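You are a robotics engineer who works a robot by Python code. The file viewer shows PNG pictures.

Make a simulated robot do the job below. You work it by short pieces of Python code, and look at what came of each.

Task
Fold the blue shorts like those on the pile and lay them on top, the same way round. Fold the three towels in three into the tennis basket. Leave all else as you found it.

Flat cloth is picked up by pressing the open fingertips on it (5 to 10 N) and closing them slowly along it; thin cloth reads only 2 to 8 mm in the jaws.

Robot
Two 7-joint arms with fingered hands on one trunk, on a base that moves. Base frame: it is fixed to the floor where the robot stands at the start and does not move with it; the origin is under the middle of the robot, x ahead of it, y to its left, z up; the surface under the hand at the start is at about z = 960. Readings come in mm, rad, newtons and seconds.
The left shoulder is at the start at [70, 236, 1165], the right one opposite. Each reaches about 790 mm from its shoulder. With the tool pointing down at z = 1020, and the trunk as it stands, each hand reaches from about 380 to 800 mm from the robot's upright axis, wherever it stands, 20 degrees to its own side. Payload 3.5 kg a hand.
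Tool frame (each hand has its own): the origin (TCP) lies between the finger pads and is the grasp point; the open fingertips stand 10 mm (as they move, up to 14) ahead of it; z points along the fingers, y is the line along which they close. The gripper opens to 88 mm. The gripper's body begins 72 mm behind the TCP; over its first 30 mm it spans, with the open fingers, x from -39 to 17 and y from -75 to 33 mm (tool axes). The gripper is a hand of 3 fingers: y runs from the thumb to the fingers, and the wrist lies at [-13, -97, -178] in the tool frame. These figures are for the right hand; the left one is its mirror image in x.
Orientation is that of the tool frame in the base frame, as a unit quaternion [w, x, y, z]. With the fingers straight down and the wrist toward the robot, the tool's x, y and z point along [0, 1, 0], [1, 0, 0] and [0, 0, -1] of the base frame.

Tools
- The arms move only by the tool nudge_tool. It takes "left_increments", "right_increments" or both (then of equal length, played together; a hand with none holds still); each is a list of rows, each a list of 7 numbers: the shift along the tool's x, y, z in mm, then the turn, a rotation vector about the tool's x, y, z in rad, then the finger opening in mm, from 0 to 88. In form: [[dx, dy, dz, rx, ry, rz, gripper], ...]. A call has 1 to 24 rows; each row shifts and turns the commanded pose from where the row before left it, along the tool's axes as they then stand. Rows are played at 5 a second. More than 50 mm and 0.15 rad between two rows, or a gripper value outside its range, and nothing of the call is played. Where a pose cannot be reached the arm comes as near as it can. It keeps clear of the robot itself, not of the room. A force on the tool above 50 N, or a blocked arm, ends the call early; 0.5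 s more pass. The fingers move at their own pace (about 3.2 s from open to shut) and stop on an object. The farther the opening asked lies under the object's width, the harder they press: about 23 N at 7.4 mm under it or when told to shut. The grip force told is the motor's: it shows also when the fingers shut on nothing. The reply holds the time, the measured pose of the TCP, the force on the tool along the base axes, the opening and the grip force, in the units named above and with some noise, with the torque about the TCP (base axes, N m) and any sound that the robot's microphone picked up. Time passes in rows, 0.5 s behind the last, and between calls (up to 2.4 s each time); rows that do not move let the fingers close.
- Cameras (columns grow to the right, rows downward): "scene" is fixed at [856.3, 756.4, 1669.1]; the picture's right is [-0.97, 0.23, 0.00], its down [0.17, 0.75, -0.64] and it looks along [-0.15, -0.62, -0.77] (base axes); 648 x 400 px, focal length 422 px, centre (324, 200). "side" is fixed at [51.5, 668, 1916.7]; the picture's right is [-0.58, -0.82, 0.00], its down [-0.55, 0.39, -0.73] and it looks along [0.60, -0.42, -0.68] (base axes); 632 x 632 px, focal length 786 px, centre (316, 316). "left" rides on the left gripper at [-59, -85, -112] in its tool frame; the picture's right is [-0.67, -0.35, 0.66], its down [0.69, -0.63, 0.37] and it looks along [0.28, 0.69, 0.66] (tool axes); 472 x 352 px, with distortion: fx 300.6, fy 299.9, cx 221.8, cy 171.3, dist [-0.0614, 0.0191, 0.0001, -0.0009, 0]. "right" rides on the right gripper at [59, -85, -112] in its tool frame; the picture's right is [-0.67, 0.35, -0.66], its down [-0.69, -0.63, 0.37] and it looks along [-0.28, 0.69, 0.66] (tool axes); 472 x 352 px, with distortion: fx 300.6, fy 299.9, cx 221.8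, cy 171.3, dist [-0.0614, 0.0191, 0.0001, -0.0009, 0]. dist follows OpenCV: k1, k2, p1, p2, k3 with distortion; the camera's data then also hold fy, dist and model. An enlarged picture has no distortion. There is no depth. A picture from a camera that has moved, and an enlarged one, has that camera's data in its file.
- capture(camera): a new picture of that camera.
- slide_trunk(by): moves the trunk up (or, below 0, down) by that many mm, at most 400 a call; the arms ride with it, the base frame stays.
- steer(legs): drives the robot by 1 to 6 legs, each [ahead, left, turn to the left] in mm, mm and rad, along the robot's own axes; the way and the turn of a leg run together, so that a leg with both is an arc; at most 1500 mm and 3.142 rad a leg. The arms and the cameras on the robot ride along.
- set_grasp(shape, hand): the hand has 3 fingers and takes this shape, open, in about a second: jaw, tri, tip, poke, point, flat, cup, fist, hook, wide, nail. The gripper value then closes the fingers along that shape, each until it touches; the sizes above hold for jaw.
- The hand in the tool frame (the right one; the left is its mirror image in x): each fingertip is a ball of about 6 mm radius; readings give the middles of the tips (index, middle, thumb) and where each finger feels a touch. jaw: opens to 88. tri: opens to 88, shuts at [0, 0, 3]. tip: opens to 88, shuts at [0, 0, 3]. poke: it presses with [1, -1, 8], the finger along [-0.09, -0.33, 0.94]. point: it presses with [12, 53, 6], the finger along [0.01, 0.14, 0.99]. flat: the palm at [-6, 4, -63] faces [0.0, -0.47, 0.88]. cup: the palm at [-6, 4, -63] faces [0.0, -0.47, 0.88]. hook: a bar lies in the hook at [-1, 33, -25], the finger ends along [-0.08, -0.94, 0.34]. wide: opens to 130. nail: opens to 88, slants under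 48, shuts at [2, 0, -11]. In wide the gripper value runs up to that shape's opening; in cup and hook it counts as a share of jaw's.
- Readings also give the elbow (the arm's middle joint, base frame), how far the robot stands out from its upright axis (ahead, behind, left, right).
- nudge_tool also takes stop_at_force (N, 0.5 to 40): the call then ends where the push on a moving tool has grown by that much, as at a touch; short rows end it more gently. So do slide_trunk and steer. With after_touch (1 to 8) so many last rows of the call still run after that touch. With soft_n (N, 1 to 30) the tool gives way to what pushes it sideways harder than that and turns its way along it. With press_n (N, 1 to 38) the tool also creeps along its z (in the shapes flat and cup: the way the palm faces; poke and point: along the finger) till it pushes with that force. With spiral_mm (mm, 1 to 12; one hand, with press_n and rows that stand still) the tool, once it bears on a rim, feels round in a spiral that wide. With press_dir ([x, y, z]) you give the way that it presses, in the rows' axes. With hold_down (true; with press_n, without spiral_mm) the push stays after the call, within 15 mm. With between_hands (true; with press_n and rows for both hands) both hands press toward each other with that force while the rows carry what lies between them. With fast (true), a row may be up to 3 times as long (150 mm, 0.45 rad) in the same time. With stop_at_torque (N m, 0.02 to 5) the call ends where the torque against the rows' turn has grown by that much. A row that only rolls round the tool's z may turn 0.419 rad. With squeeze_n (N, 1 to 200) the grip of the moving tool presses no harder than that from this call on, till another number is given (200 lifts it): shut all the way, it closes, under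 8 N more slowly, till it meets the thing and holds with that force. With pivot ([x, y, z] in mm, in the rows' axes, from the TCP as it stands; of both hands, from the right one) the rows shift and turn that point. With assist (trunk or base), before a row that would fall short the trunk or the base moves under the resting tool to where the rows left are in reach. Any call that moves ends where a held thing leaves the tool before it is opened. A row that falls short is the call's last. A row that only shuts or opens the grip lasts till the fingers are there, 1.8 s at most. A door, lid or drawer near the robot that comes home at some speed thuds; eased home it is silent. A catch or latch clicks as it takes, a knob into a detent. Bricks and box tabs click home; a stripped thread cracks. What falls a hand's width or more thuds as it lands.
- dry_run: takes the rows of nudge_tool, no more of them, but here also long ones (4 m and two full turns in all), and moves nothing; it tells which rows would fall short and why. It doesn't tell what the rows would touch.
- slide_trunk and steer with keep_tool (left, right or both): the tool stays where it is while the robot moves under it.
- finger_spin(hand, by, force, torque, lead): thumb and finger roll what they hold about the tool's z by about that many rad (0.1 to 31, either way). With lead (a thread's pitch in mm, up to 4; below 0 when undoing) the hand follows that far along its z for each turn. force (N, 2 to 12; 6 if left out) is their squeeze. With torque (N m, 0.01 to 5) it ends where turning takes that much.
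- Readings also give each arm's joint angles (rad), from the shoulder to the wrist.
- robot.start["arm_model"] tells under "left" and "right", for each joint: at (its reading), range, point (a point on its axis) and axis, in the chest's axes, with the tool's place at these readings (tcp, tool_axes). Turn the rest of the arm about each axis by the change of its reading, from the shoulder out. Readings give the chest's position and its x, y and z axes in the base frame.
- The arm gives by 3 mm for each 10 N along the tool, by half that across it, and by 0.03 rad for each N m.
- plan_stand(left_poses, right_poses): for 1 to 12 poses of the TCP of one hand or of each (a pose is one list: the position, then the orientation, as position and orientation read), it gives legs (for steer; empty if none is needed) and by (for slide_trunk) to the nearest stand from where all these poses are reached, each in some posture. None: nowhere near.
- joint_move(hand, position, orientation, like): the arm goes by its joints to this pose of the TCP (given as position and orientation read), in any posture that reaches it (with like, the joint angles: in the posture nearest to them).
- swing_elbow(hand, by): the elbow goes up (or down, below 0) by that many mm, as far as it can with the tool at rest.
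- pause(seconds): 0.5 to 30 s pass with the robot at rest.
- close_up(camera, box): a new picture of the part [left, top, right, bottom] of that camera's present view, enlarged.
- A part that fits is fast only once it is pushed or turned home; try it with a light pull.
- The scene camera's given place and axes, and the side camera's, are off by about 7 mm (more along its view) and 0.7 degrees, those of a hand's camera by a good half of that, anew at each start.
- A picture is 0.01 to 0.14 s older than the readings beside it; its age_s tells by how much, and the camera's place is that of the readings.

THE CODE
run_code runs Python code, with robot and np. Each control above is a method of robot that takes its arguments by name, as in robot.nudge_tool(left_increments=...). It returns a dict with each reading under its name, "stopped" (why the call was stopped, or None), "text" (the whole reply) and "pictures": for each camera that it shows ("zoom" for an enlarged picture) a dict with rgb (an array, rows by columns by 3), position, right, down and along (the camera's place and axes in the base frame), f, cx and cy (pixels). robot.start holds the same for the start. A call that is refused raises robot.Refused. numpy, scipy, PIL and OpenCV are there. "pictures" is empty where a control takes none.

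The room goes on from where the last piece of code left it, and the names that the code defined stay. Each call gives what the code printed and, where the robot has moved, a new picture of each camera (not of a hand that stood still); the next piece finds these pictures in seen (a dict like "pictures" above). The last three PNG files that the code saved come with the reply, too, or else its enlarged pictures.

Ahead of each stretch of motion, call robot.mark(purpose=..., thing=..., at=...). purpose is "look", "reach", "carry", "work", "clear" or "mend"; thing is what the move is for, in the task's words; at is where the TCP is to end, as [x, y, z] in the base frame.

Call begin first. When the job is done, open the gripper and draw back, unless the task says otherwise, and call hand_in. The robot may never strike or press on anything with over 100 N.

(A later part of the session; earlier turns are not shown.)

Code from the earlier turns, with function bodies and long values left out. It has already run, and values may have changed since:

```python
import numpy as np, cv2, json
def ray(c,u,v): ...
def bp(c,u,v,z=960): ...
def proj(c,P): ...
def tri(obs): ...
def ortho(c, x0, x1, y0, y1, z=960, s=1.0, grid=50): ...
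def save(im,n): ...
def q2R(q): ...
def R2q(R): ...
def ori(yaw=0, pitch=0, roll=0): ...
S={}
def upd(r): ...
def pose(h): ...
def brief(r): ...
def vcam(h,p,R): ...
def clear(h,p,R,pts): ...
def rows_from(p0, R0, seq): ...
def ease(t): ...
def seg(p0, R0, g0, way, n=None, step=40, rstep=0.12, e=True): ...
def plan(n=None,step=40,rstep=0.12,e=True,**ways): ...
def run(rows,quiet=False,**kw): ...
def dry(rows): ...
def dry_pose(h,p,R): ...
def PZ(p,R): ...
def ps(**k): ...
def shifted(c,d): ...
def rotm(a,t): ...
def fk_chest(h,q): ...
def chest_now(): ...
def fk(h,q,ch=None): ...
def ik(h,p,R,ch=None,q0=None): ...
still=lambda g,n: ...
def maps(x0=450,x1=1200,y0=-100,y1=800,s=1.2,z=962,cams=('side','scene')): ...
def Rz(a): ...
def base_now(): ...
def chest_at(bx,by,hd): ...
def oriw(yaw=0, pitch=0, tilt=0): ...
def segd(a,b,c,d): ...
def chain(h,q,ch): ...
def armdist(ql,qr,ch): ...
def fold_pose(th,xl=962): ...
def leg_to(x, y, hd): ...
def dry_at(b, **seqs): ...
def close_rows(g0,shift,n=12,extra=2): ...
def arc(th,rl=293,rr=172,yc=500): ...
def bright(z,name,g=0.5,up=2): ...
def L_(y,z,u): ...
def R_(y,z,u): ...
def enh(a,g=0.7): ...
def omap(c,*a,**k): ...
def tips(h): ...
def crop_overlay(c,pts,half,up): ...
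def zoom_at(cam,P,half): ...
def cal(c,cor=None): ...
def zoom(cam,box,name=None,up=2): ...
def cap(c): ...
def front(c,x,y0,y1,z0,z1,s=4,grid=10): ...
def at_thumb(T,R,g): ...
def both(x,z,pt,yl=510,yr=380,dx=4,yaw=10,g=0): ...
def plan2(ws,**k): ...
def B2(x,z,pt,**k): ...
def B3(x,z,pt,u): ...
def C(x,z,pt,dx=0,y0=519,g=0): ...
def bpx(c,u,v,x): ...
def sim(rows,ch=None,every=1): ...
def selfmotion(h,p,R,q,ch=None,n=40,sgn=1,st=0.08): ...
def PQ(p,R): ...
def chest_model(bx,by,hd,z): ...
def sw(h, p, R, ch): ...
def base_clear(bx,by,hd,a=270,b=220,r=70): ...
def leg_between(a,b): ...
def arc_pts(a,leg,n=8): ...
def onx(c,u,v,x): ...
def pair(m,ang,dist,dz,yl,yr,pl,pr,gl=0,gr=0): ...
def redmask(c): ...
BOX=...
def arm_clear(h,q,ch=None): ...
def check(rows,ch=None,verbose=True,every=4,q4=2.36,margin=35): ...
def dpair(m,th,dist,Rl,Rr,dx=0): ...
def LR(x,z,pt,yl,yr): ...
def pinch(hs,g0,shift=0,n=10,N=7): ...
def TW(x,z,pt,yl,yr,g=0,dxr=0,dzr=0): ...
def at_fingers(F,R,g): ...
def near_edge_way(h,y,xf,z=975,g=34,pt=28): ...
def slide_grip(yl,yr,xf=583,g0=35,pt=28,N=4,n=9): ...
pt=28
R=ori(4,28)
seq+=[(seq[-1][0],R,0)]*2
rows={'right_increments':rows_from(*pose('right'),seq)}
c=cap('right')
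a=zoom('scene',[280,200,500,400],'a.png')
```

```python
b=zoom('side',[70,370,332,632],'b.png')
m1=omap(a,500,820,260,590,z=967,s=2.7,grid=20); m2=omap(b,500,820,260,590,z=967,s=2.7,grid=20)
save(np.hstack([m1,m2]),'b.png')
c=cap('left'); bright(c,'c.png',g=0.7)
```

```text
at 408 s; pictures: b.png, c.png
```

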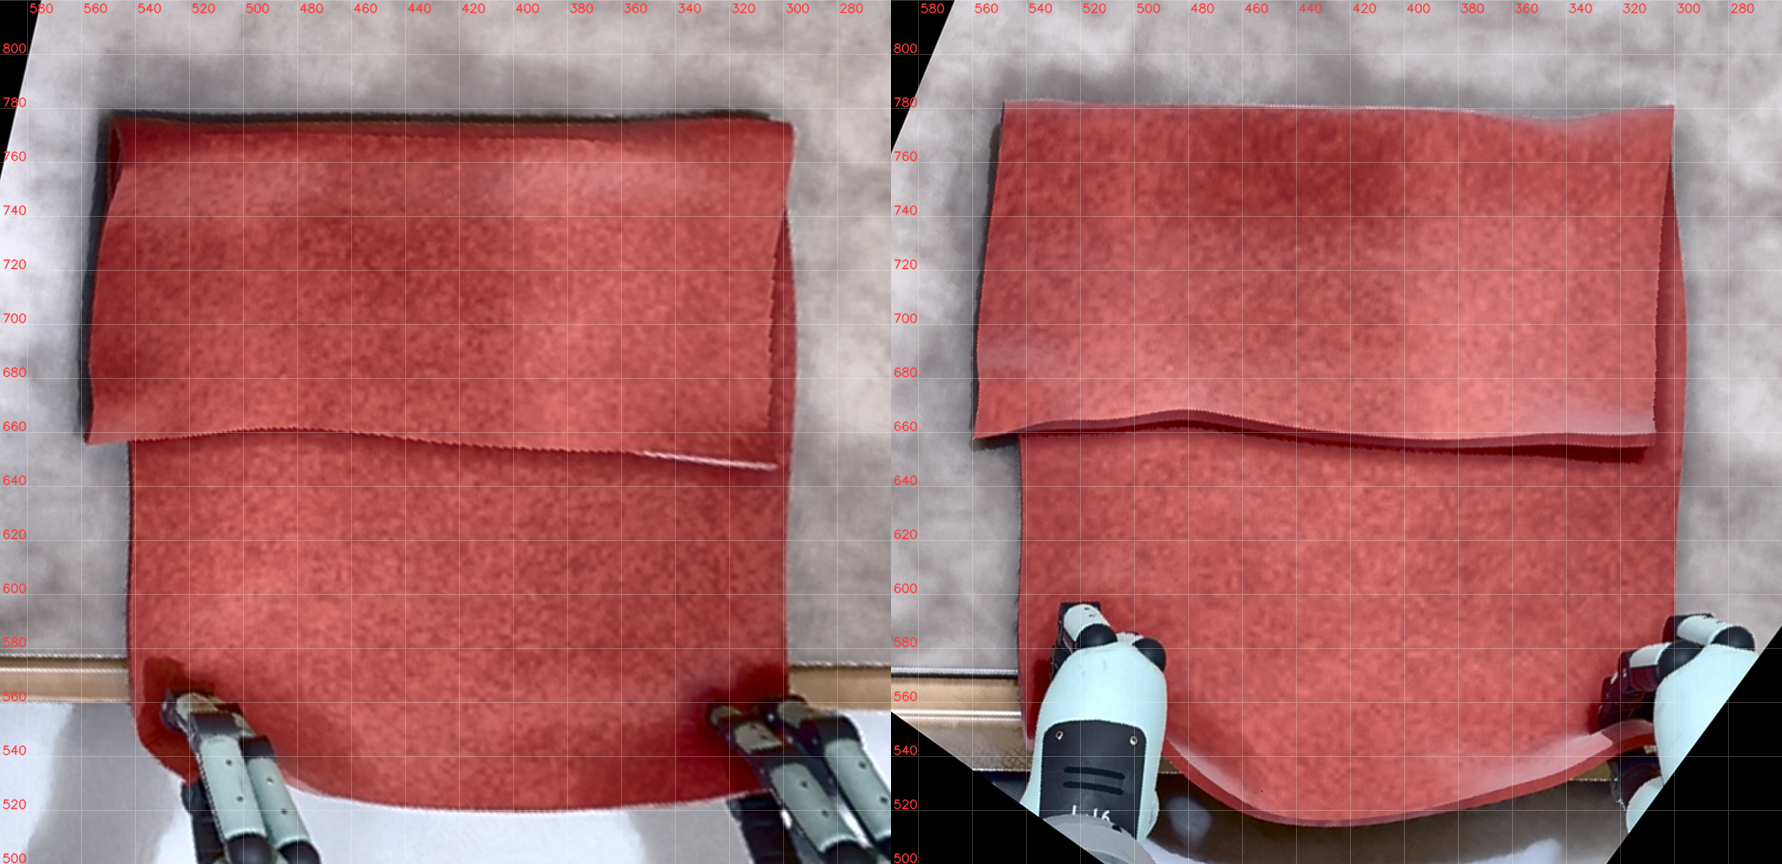

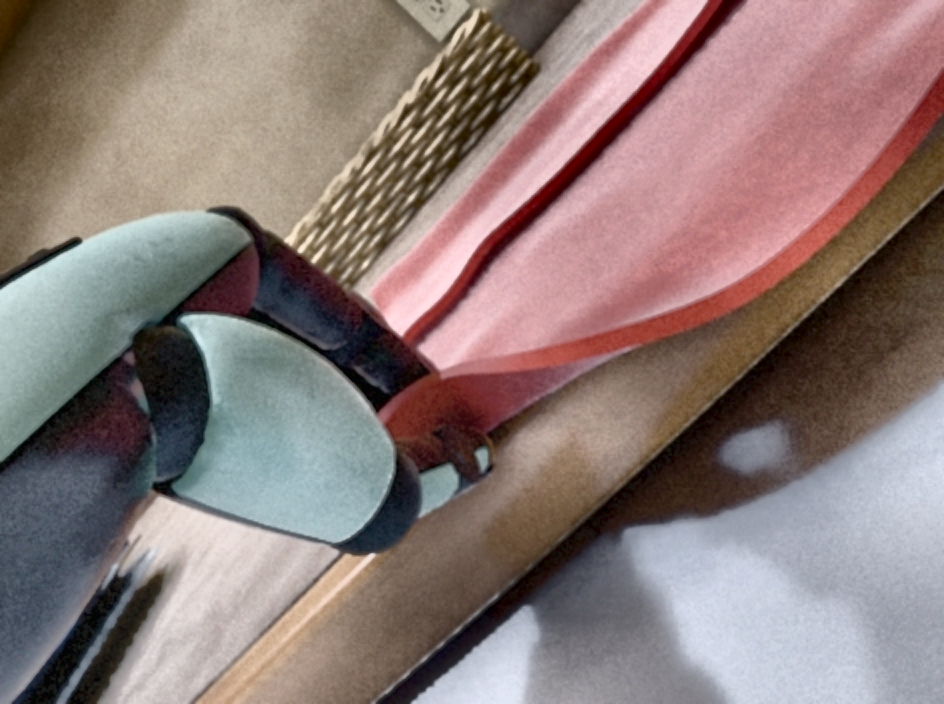

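```python
def TW4(x,z,pt,yl,yr,g=0,yw=4): return ([x,yl,z],ori(-yw,pt),g),([x,yr,z+1.5],ori(yw,pt),g)
ws=[TW4(549,980,27,516.6,316.7),TW4(566,1012,23,517,317),TW4(603,1040,16,517.5,317.5),TW4(648,1049,8,518,318),TW4(694,1033,0,519,319),TW4(724,1004,-6,519.5,319.5),TW4(735,987,-8,519.5,319.5)]
rows=plan2(ws,step=22)
if check(rows,margin=25):
    robot.mark(purpose='work',thing='red towel',at=[735,420,987])
    run(rows)
    a=zoom('scene',[280,200,500,400],'a.png'); b=zoom('side',[70,370,332,632],'b.png')
    m1=omap(a,560,820,260,590,z=970,s=2.7,grid=20); m2=omap(b,560,820,260,590,z=970,s=2.7,grid=20)
    save(np.hstack([m1,m2]),'b.png'); c=cap('right'); bright(c,'c.png',g=0.7)
```

```text
left clear 78 counter q4 2.23 err 0.0 elbow end [ 438.  714. 1152.] min z 1058 q [ 1.13  0.38 -0.77  1.11  1.14 -1.58  1.17]
right clear 78 counter q4 2.29 err 0.0 elbow end [ 422.  152. 1133.] min z 1036 q [ 1.04  0.39 -0.61  1.15  1.09 -1.64  1.05]
rows 15 ok True
t 411.4 stopped: None
  left [736.0, 520.4, 984.0] y [ 0.99 -0.06 -0.14] z [-0.14  0.01 -0.99] F [-1.7, 0.7, 0.7] w 8.1 gf 23.4 elbow [440.0, 717.0, 1150.0]
  right [735.6, 319.0, 985.8] y [ 0.99  0.07 -0.14] z [-0.14 -0.01 -0.99] F [-0.6, -0.6, 1.9] w 3.7 gf 23.4 elbow [422.0, 151.0, 1129.0]
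  base [118.3, 441.5, -0.01] chest [106.7, 443.4, 1257.2] trunk [-333.0, 122.0]
   left joints allow a turn about the tool's z of : [1.047, -1.047]
   right joints allow a turn about the tool's z of : [1.047, -1.047]
   stops so far : 3
at 411 s; pictures: scene, right, left, side, a.png, b.png, c.png
```

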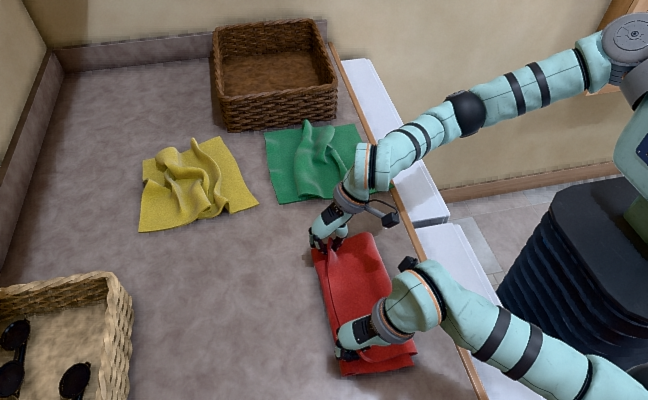

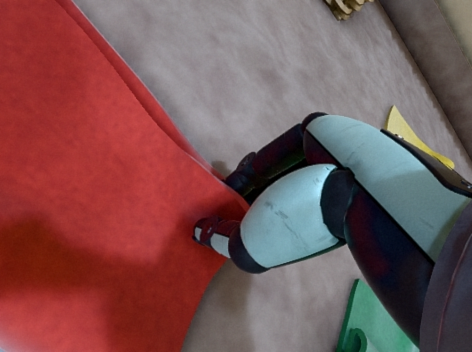

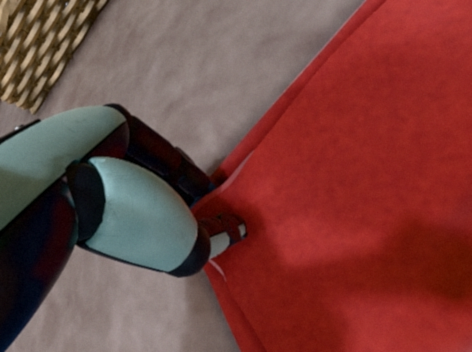

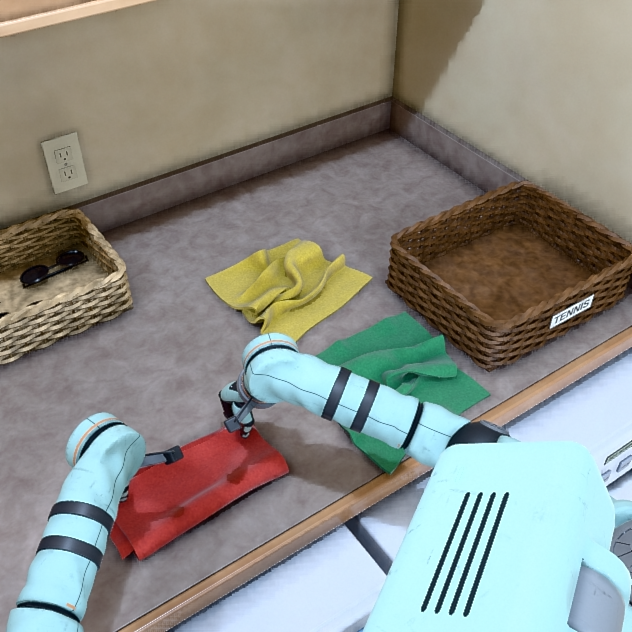

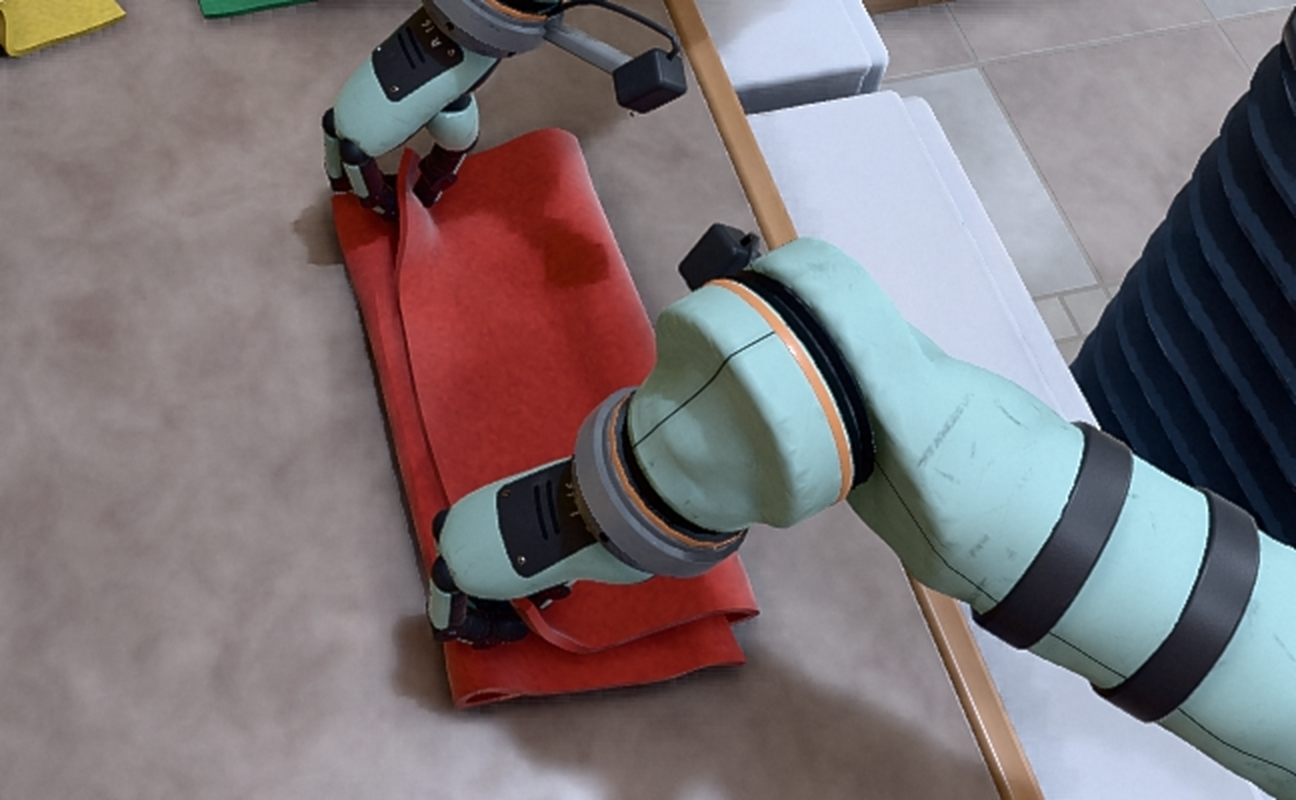

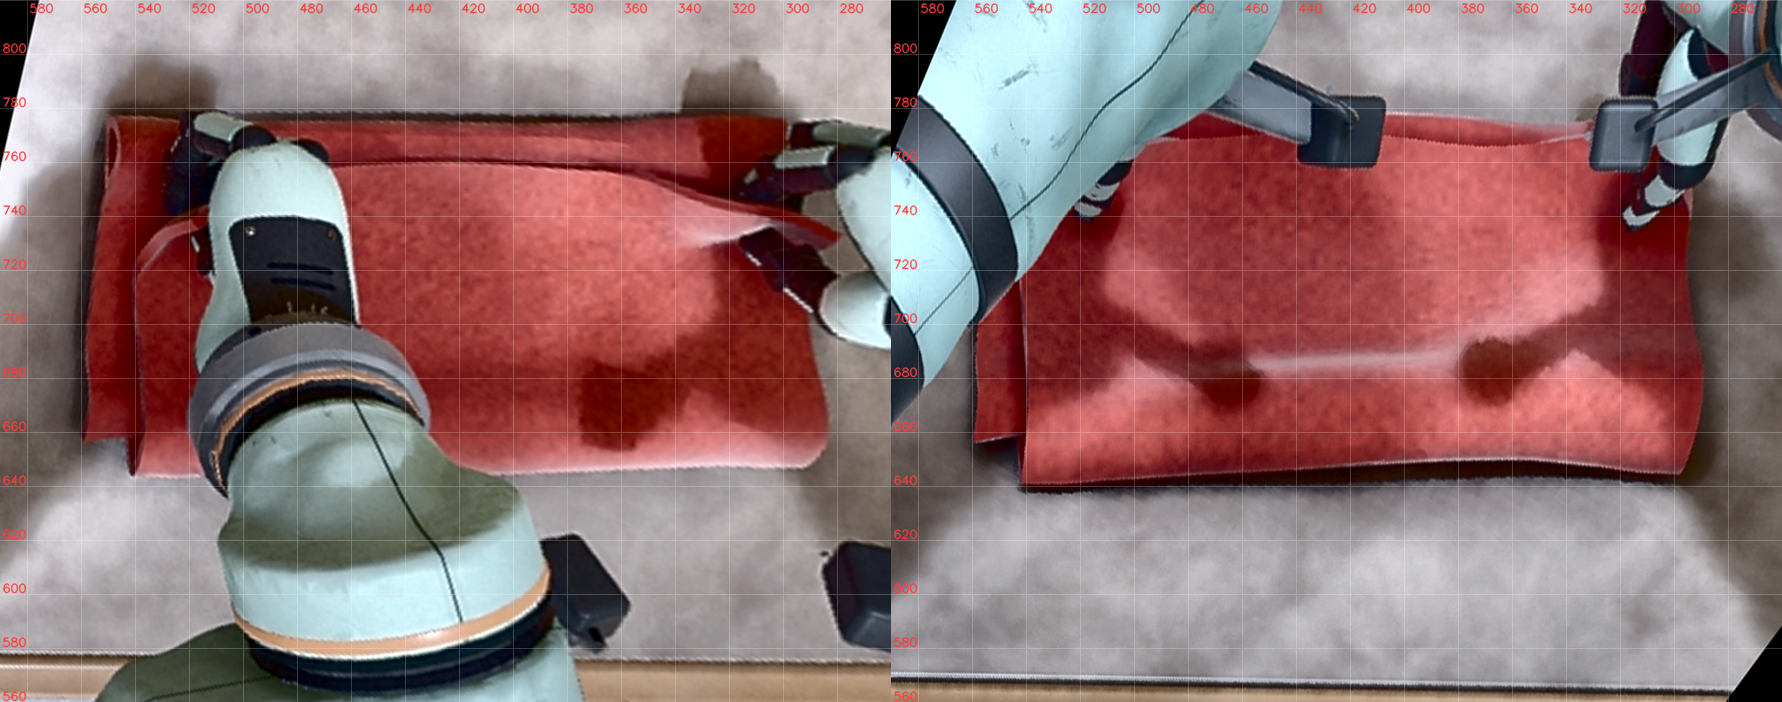

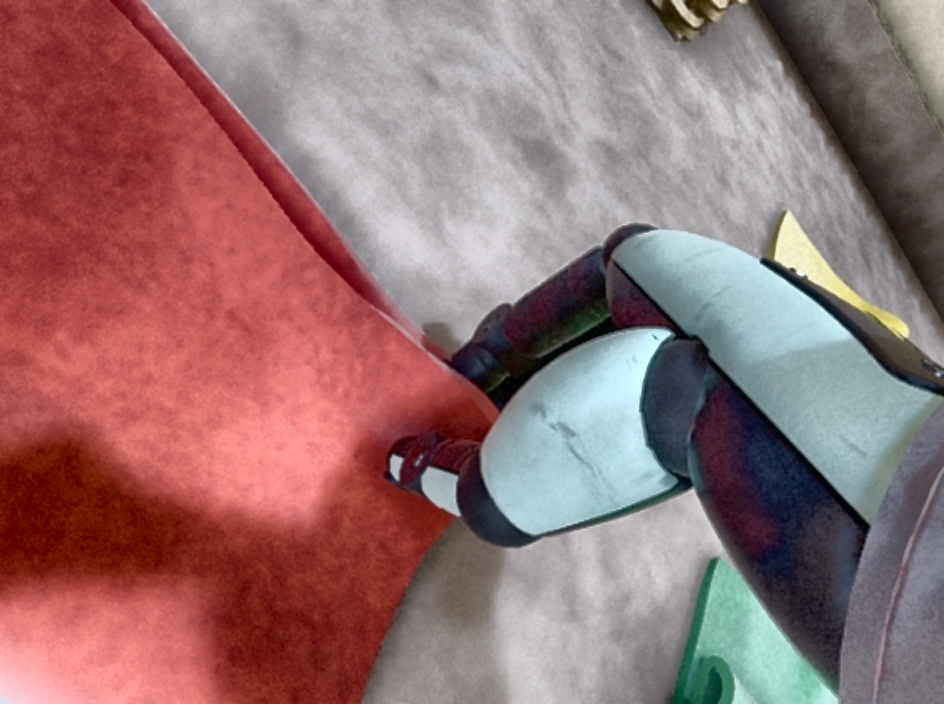

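```python
rows=plan(left=[([744,522,984],ori(-4,-6),0)],right=[([741,321.5,985.5],ori(4,-6),0)],n=2)
robot.mark(purpose='work',thing='red towel',at=[743,422,985])
run(rows,quiet=True)
tl,tr=tips('left')[2],tips('right')[2]; print(tl,tr)
seqs={}
for h,t,yw in(('left',tl,-4),('right',tr,4)):
    seqs[h+'_increments']=rows_from(*pose(h),[at_thumb(t+[2*s,0,1*s],ori(yw,-6+16*s),8+42*s) for s in np.linspace(0,1,9)[1:]])
if check(seqs,margin=25):
    robot.mark(purpose='clear',thing='red towel',at=[770,422,990])
    run(seqs)
    a=zoom('scene',[280,200,500,400],'a.png'); b=zoom('side',[70,370,332,632],'b.png')
    m1=omap(a,560,820,260,590,z=970,s=2.7,grid=20); m2=omap(b,560,820,260,590,z=970,s=2.7,grid=20)
    save(np.hstack([m1,m2]),'b.png'); c=cap('right'); bright(c,'c.png',g=0.7)
```

```text
[741.64785672 521.25360055 984.20664384] [738.98897615 323.22596941 984.46598508]
left clear 83 counter q4 1.22 err 0.0 elbow end [ 432.  731. 1137.] min z 1137 q [ 1.07  0.43 -0.83  1.22  0.78 -1.29  1.22]
right clear 84 counter q4 1.26 err 0.0 elbow end [ 412.  139. 1114.] min z 1114 q [ 0.97  0.42 -0.65  1.26  0.75 -1.32  1.06]
rows 8 ok True
t 414.5 stopped: None
  left [773.6, 518.7, 992.2] y [ 0.98 -0.07  0.17] z [ 0.17 -0.01 -0.99] F [-0.7, 2.1, -0.8] w 49.5 gf 0.1 elbow [431.0, 731.0, 1136.0]
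  right [770.8, 325.7, 993.5] y [0.98 0.07 0.17] z [ 0.17  0.01 -0.99] F [-1.5, -0.2, 1.3] w 48.1 gf 0.1 elbow [411.0, 140.0, 1114.0]
  base [118.3, 441.5, -0.01] chest [106.7, 443.3, 1257.2] trunk [-333.0, 122.0]
   left joints allow a turn about the tool's z of : [1.222, -1.222]
   right joints allow a turn about the tool's z of : [1.222, -1.222]
   stops so far : 3
at 414 s; pictures: scene, right, left, side, a.png, b.png, c.png
```

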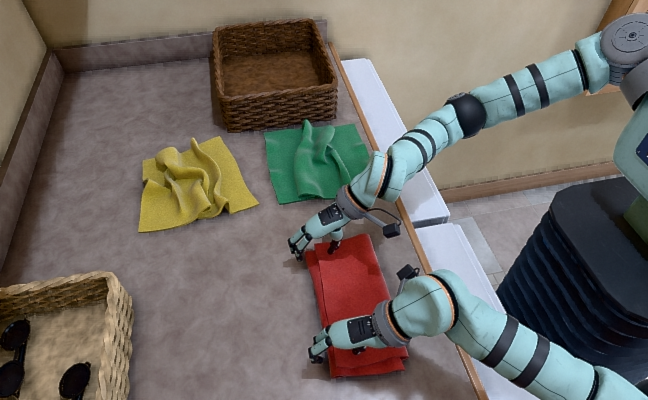

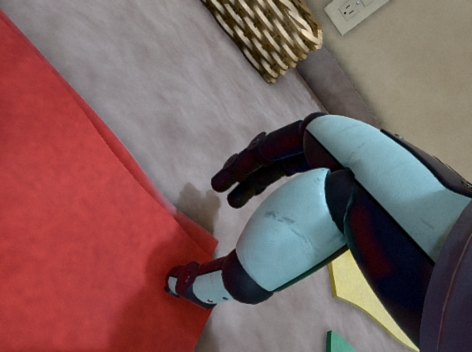

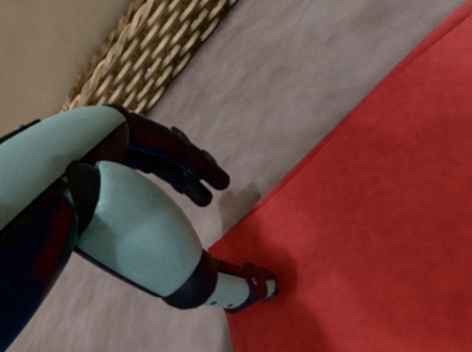

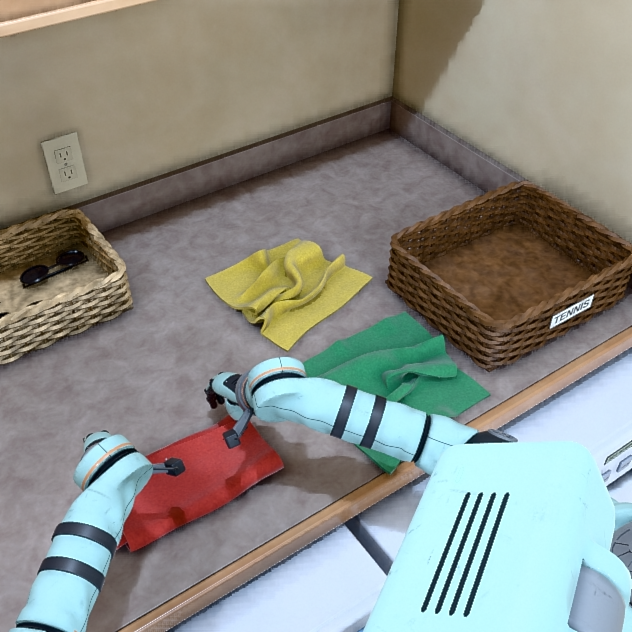

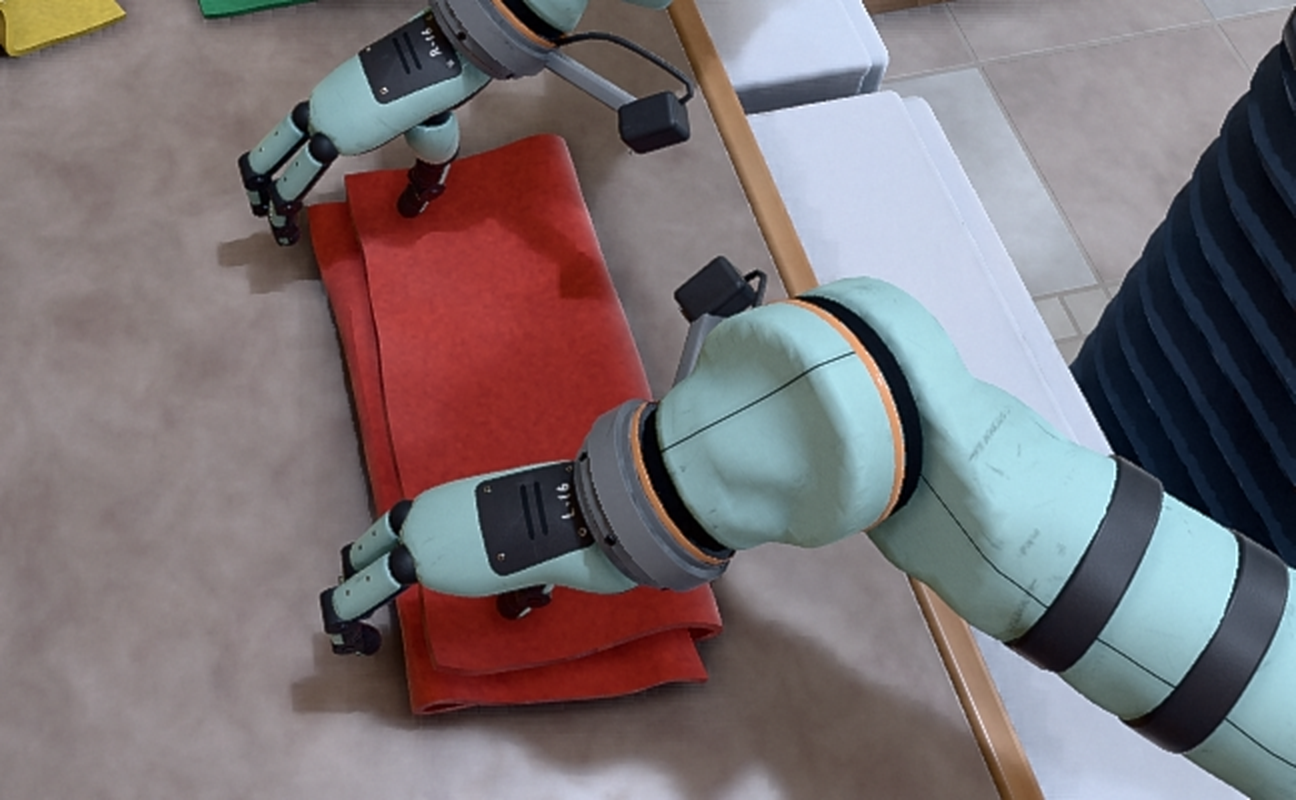

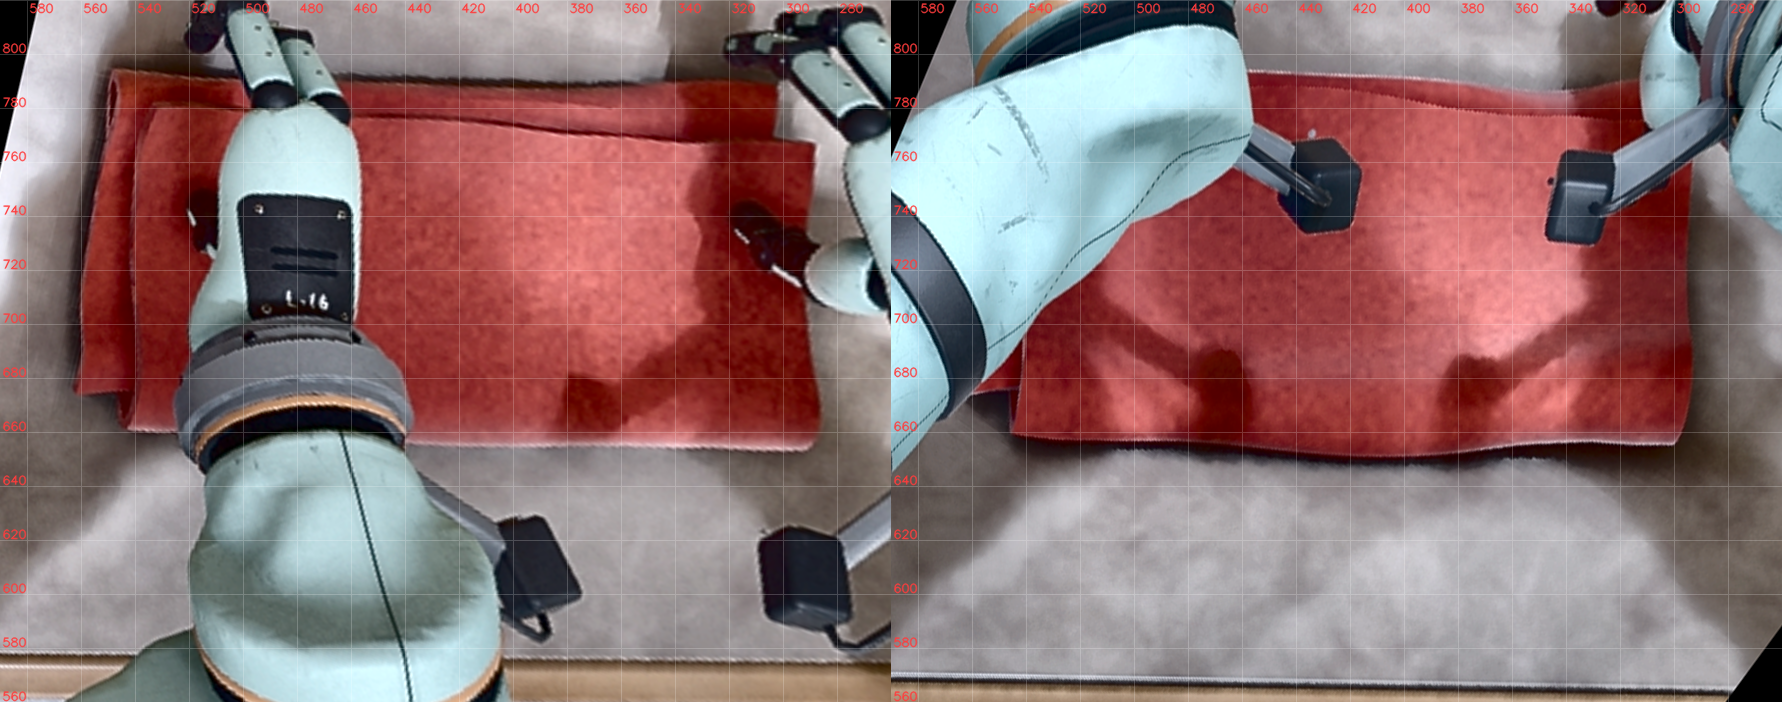

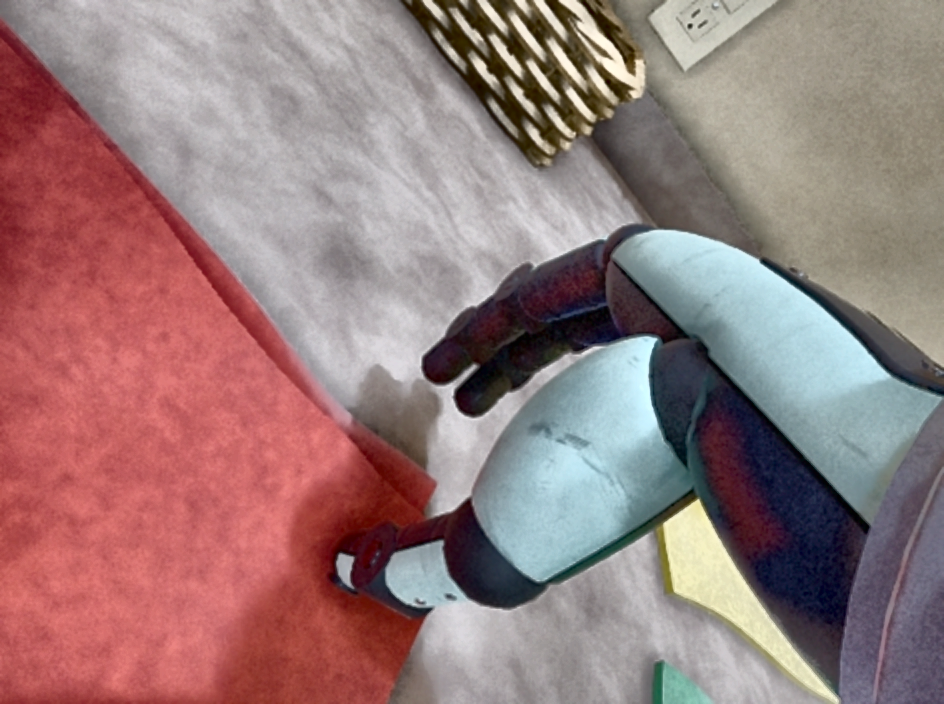

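```python
za=zoom('scene',[200,5,360,140],'a.png'); zb=zoom('side',[375,160,632,380],'b.png')
m1=omap(za,580,940,-440,-60,z=1075,s=2.4,grid=20); m2=omap(zb,580,940,-440,-60,z=1075,s=2.4,grid=20)
save(np.hstack([m1,m2]),'c.png'); print(za['rgb'].shape,zb['rgb'].shape)
```

```text
(400, 648, 3) (632, 632, 3)
at 414 s; pictures: a.png, b.png, c.png
```

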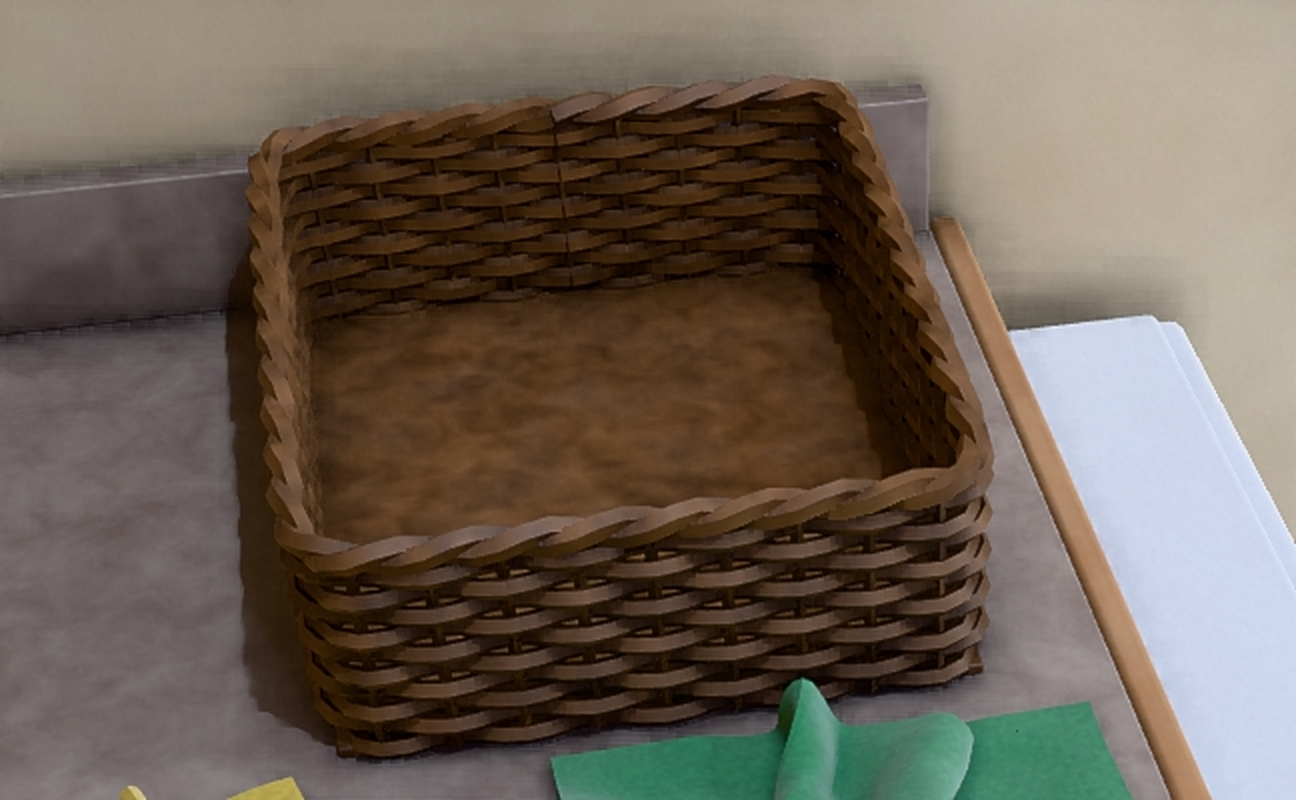

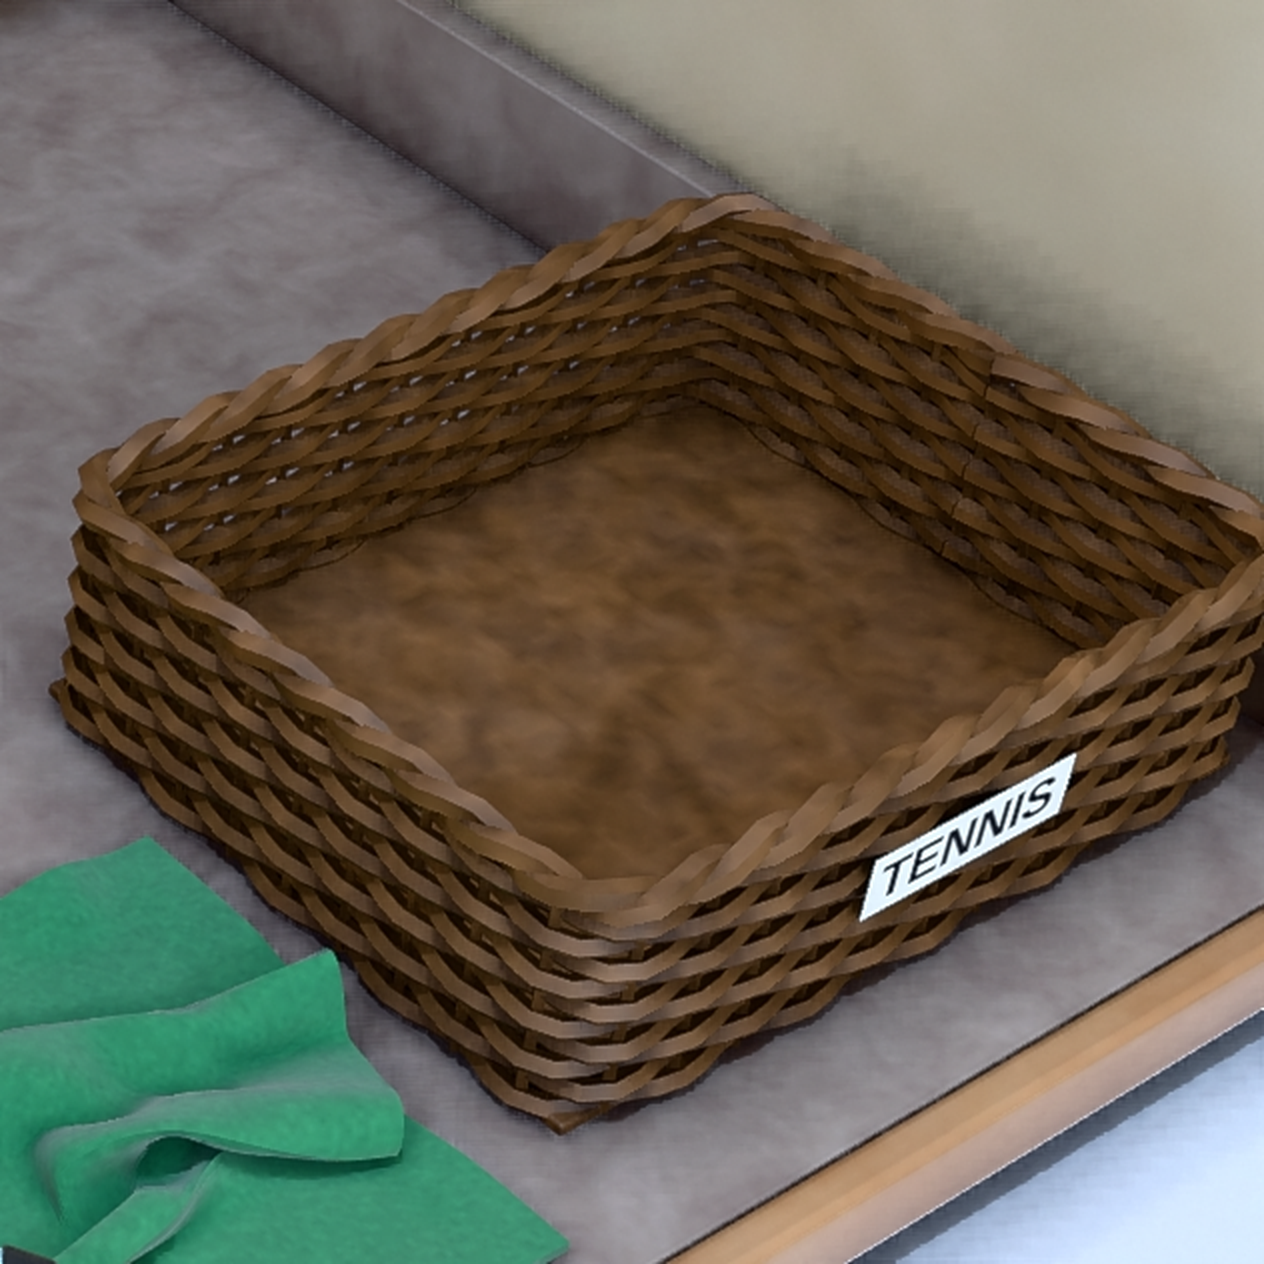

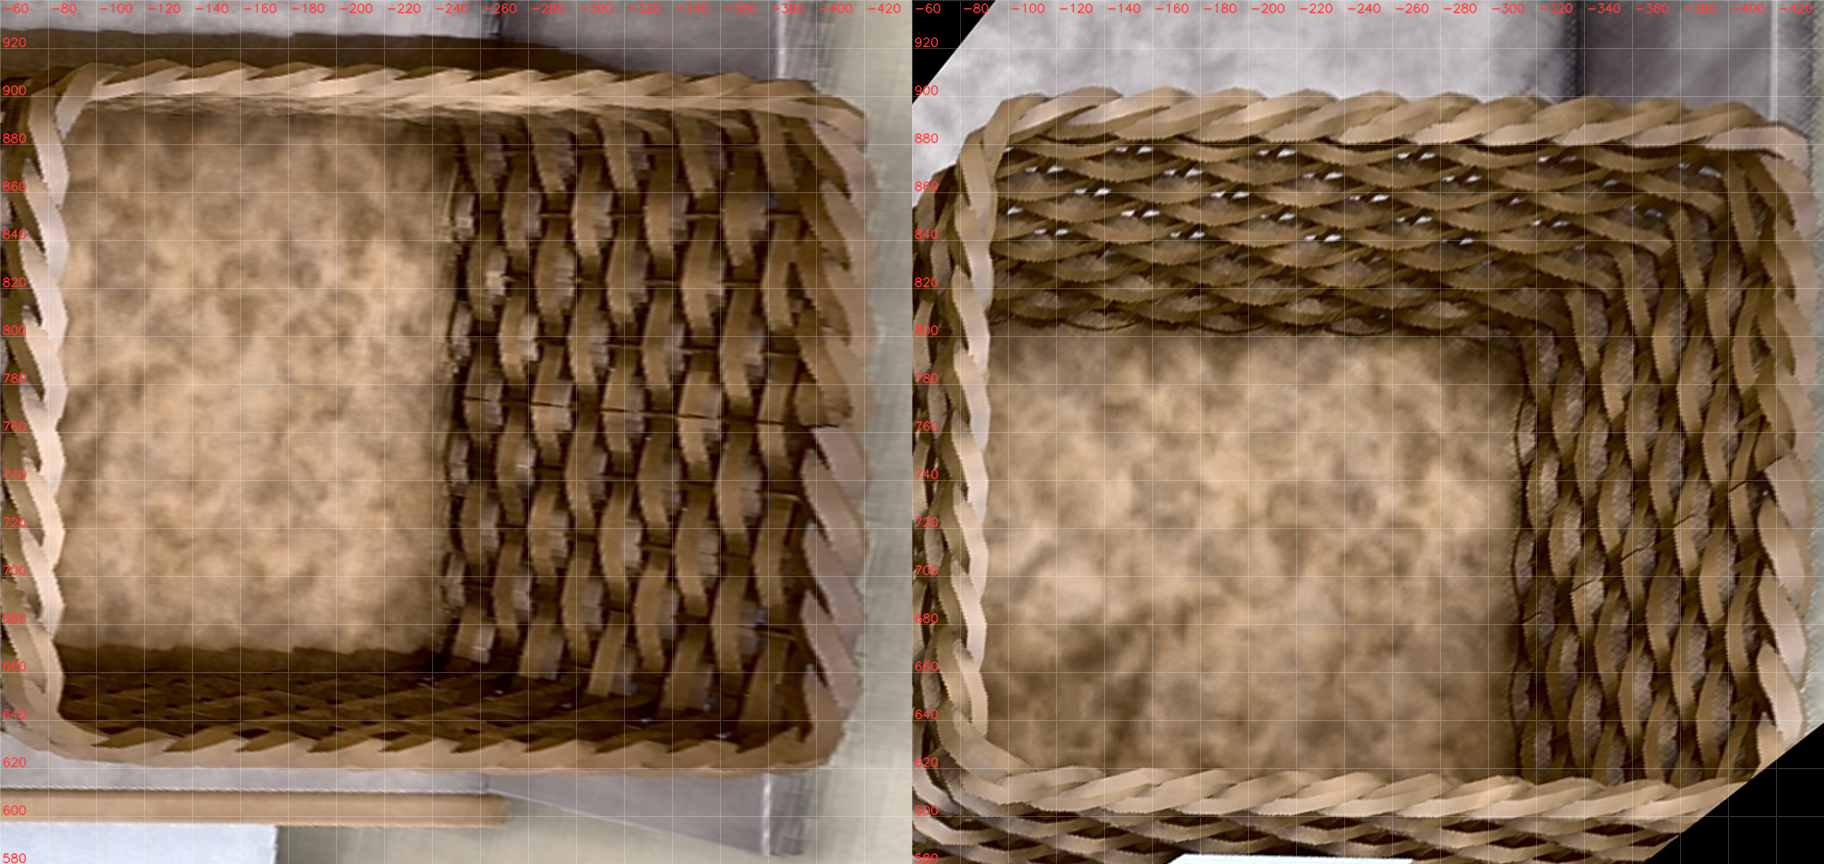

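```python
print(tri([(za,556/2,110/2),(zb,994/2,362/2)]))
print(tri([(za,570/2,285/2),(zb,945/2,553/2)]))
print('floor corners',tri([(za,338/2,757/2),(zb,52/2,695/2)]),tri([(za,982/2,670/2),(zb,562/2,1135/2)]),bp(zb,1228/2,760/2,960))
m1=omap(za,580,940,-460,-60,z=1058,s=2.2,grid=20); m2=omap(zb,580,940,-460,-60,z=1058,s=2.2,grid=20)
save(np.hstack([m1,m2]),'c.png')
print('wall',bp(za,927/2,228/2,960),bp(za,958/2,217/2,960),bp(za,1152/2,316/2,900))
```

```text
(array([ 757.73669033, -436.30845919, 1061.71288812]), [1.1407336162241117, 1.140733616223827])
(array([ 760.38003853, -442.59496097,  964.09104021]), [1.5047179684076024, 1.5047179684074357])
floor corners (array([ 908.99759578, -103.64967528,  955.90875915]), [0.07138853532105081, 0.07138853532118307]) (array([624.37622765, -96.04728785, 957.66945033]), [0.21511688445883054, 0.21511688445877525]) [ 616.53559505 -438.84918847  960.        ]
wall [ 564.05771319 -459.37960051  960.        ] [ 545.10751046 -466.54802181  960.        ] [ 438.21488542 -442.25879345  900.        ]
at 414 s; pictures: c.png
```

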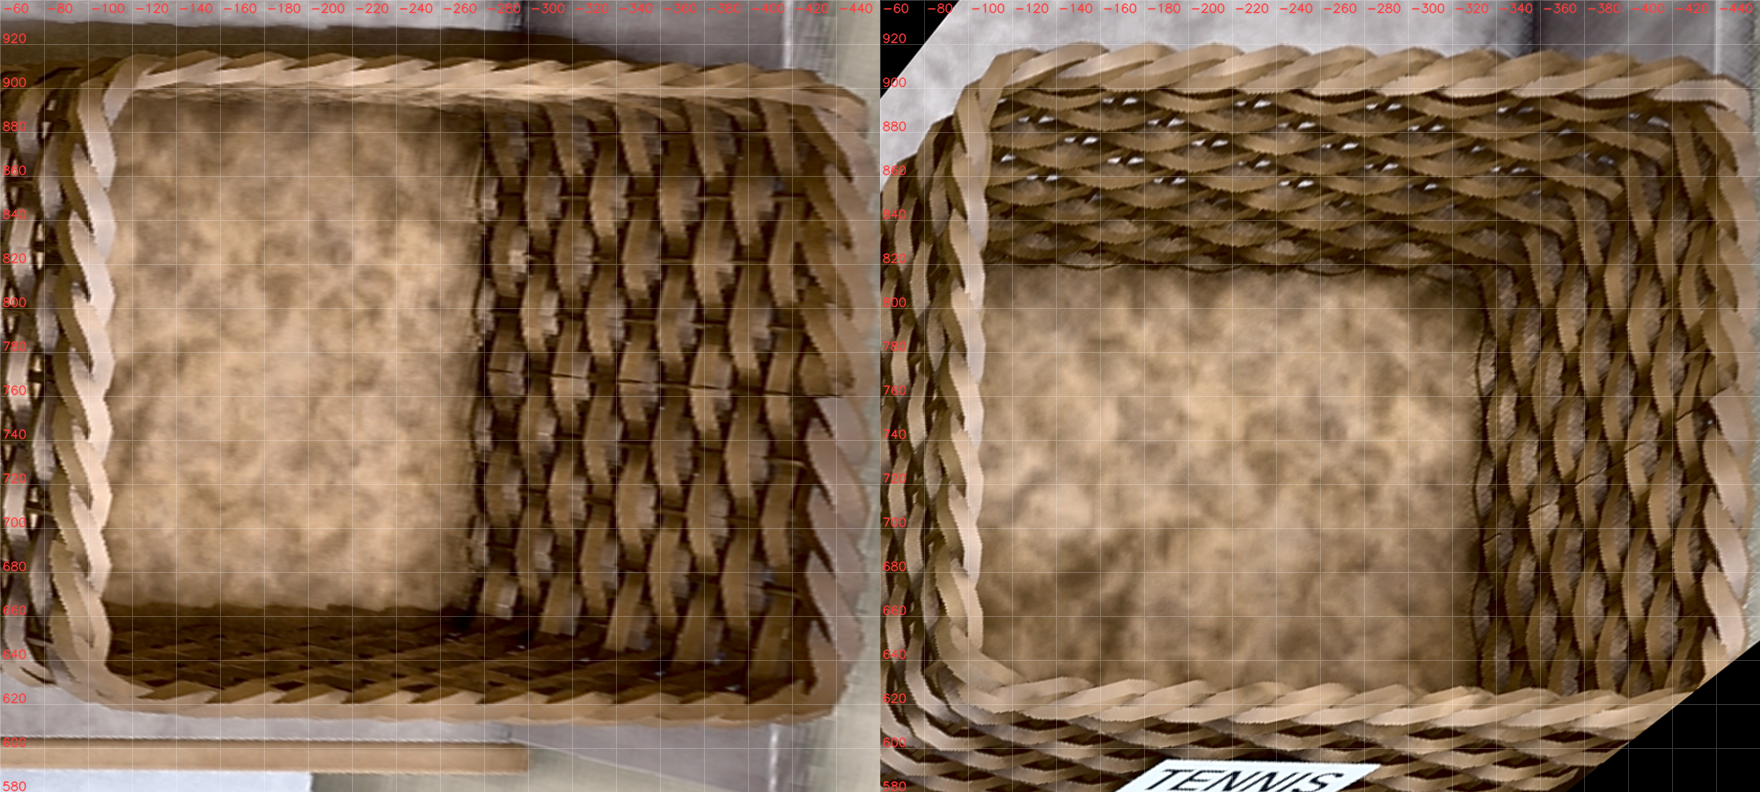

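```python
BOX['basket']=([610,-452,959],[915,-88,1066])
def span(T,F,yaw):
    # thumb centre T=(x,z), finger centre F=(x,y,z) -> pose
    dx=F[0]-T[0]; dz=F[2]-T[1]; pt=np.degrees(np.arctan2(dz,dx)); g=np.hypot(dx/np.cos(np.radians(yaw)),dz)-12
    return at_fingers(F,ori(yaw,pt),g)
def scoop_in(h,xc,y,dz=0,depth=49):
    yw=-5 if h=='left' else 5; o=0 if h=='left' else 1.5
    return span((xc-15,966+o+dz),(xc+depth,y,979+o+dz),yw)
L=[(pose('left')[0]+[-12,0,16],ori(-4,10),52),scoop_in('left',657,511,36),scoop_in('left',657,511,3)]
Rr=[(pose('right')[0]+[-12,0,16],ori(4,10),52),scoop_in('right',655,337,36),scoop_in('right',655,337,3)]
rows=plan(left=L,right=Rr,step=20)
print(L[-1][0],L[-1][2])
if check(rows,margin=25):
    robot.mark(purpose='reach',thing='red towel',at=[673,424,975])
    run(rows,quiet=True)
    pt=11.5; pd=[0,-float(np.sin(np.radians(pt))),float(np.cos(np.radians(pt)))]
    print(tips('left').round(1).tolist(),tips('right').round(1).tolist(),S['left_wrist_force'],S['right_wrist_force'])
    c=cap('right'); bright(c,'c.png',g=0.7); c=cap('left'); bright(c,'b.png',g=0.7); a=zoom('scene',[280,200,500,400],'a.png')
```

```text
[673.40990896 513.85126351 978.41611506] 53.5465626447473
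left clear 67 counter q4 1.76 err 0.0 elbow end [ 389.  776. 1089.] min z 1089 q [ 0.84  0.52 -0.84  1.72  0.72 -1.57  1.48]
right clear 70 counter q4 1.80 err 0.0 elbow end [ 359.  100. 1063.] min z 1063 q [ 0.72  0.49 -0.66  1.76  0.69 -1.57  1.29]
rows 9 ok True
[[704.8, 506.9, 981.7], [706.6, 521.2, 982.2], [641.4, 516.8, 968.6]] [[702.5, 341.8, 982.8], [704.1, 328.0, 983.6], [640.0, 331.3, 969.2]] [-0.4, 2.3, 0.3] [-0.9, -0.5, 2.4]
at 417 s; pictures: scene, right, left, side, c.png, b.png, a.png
```

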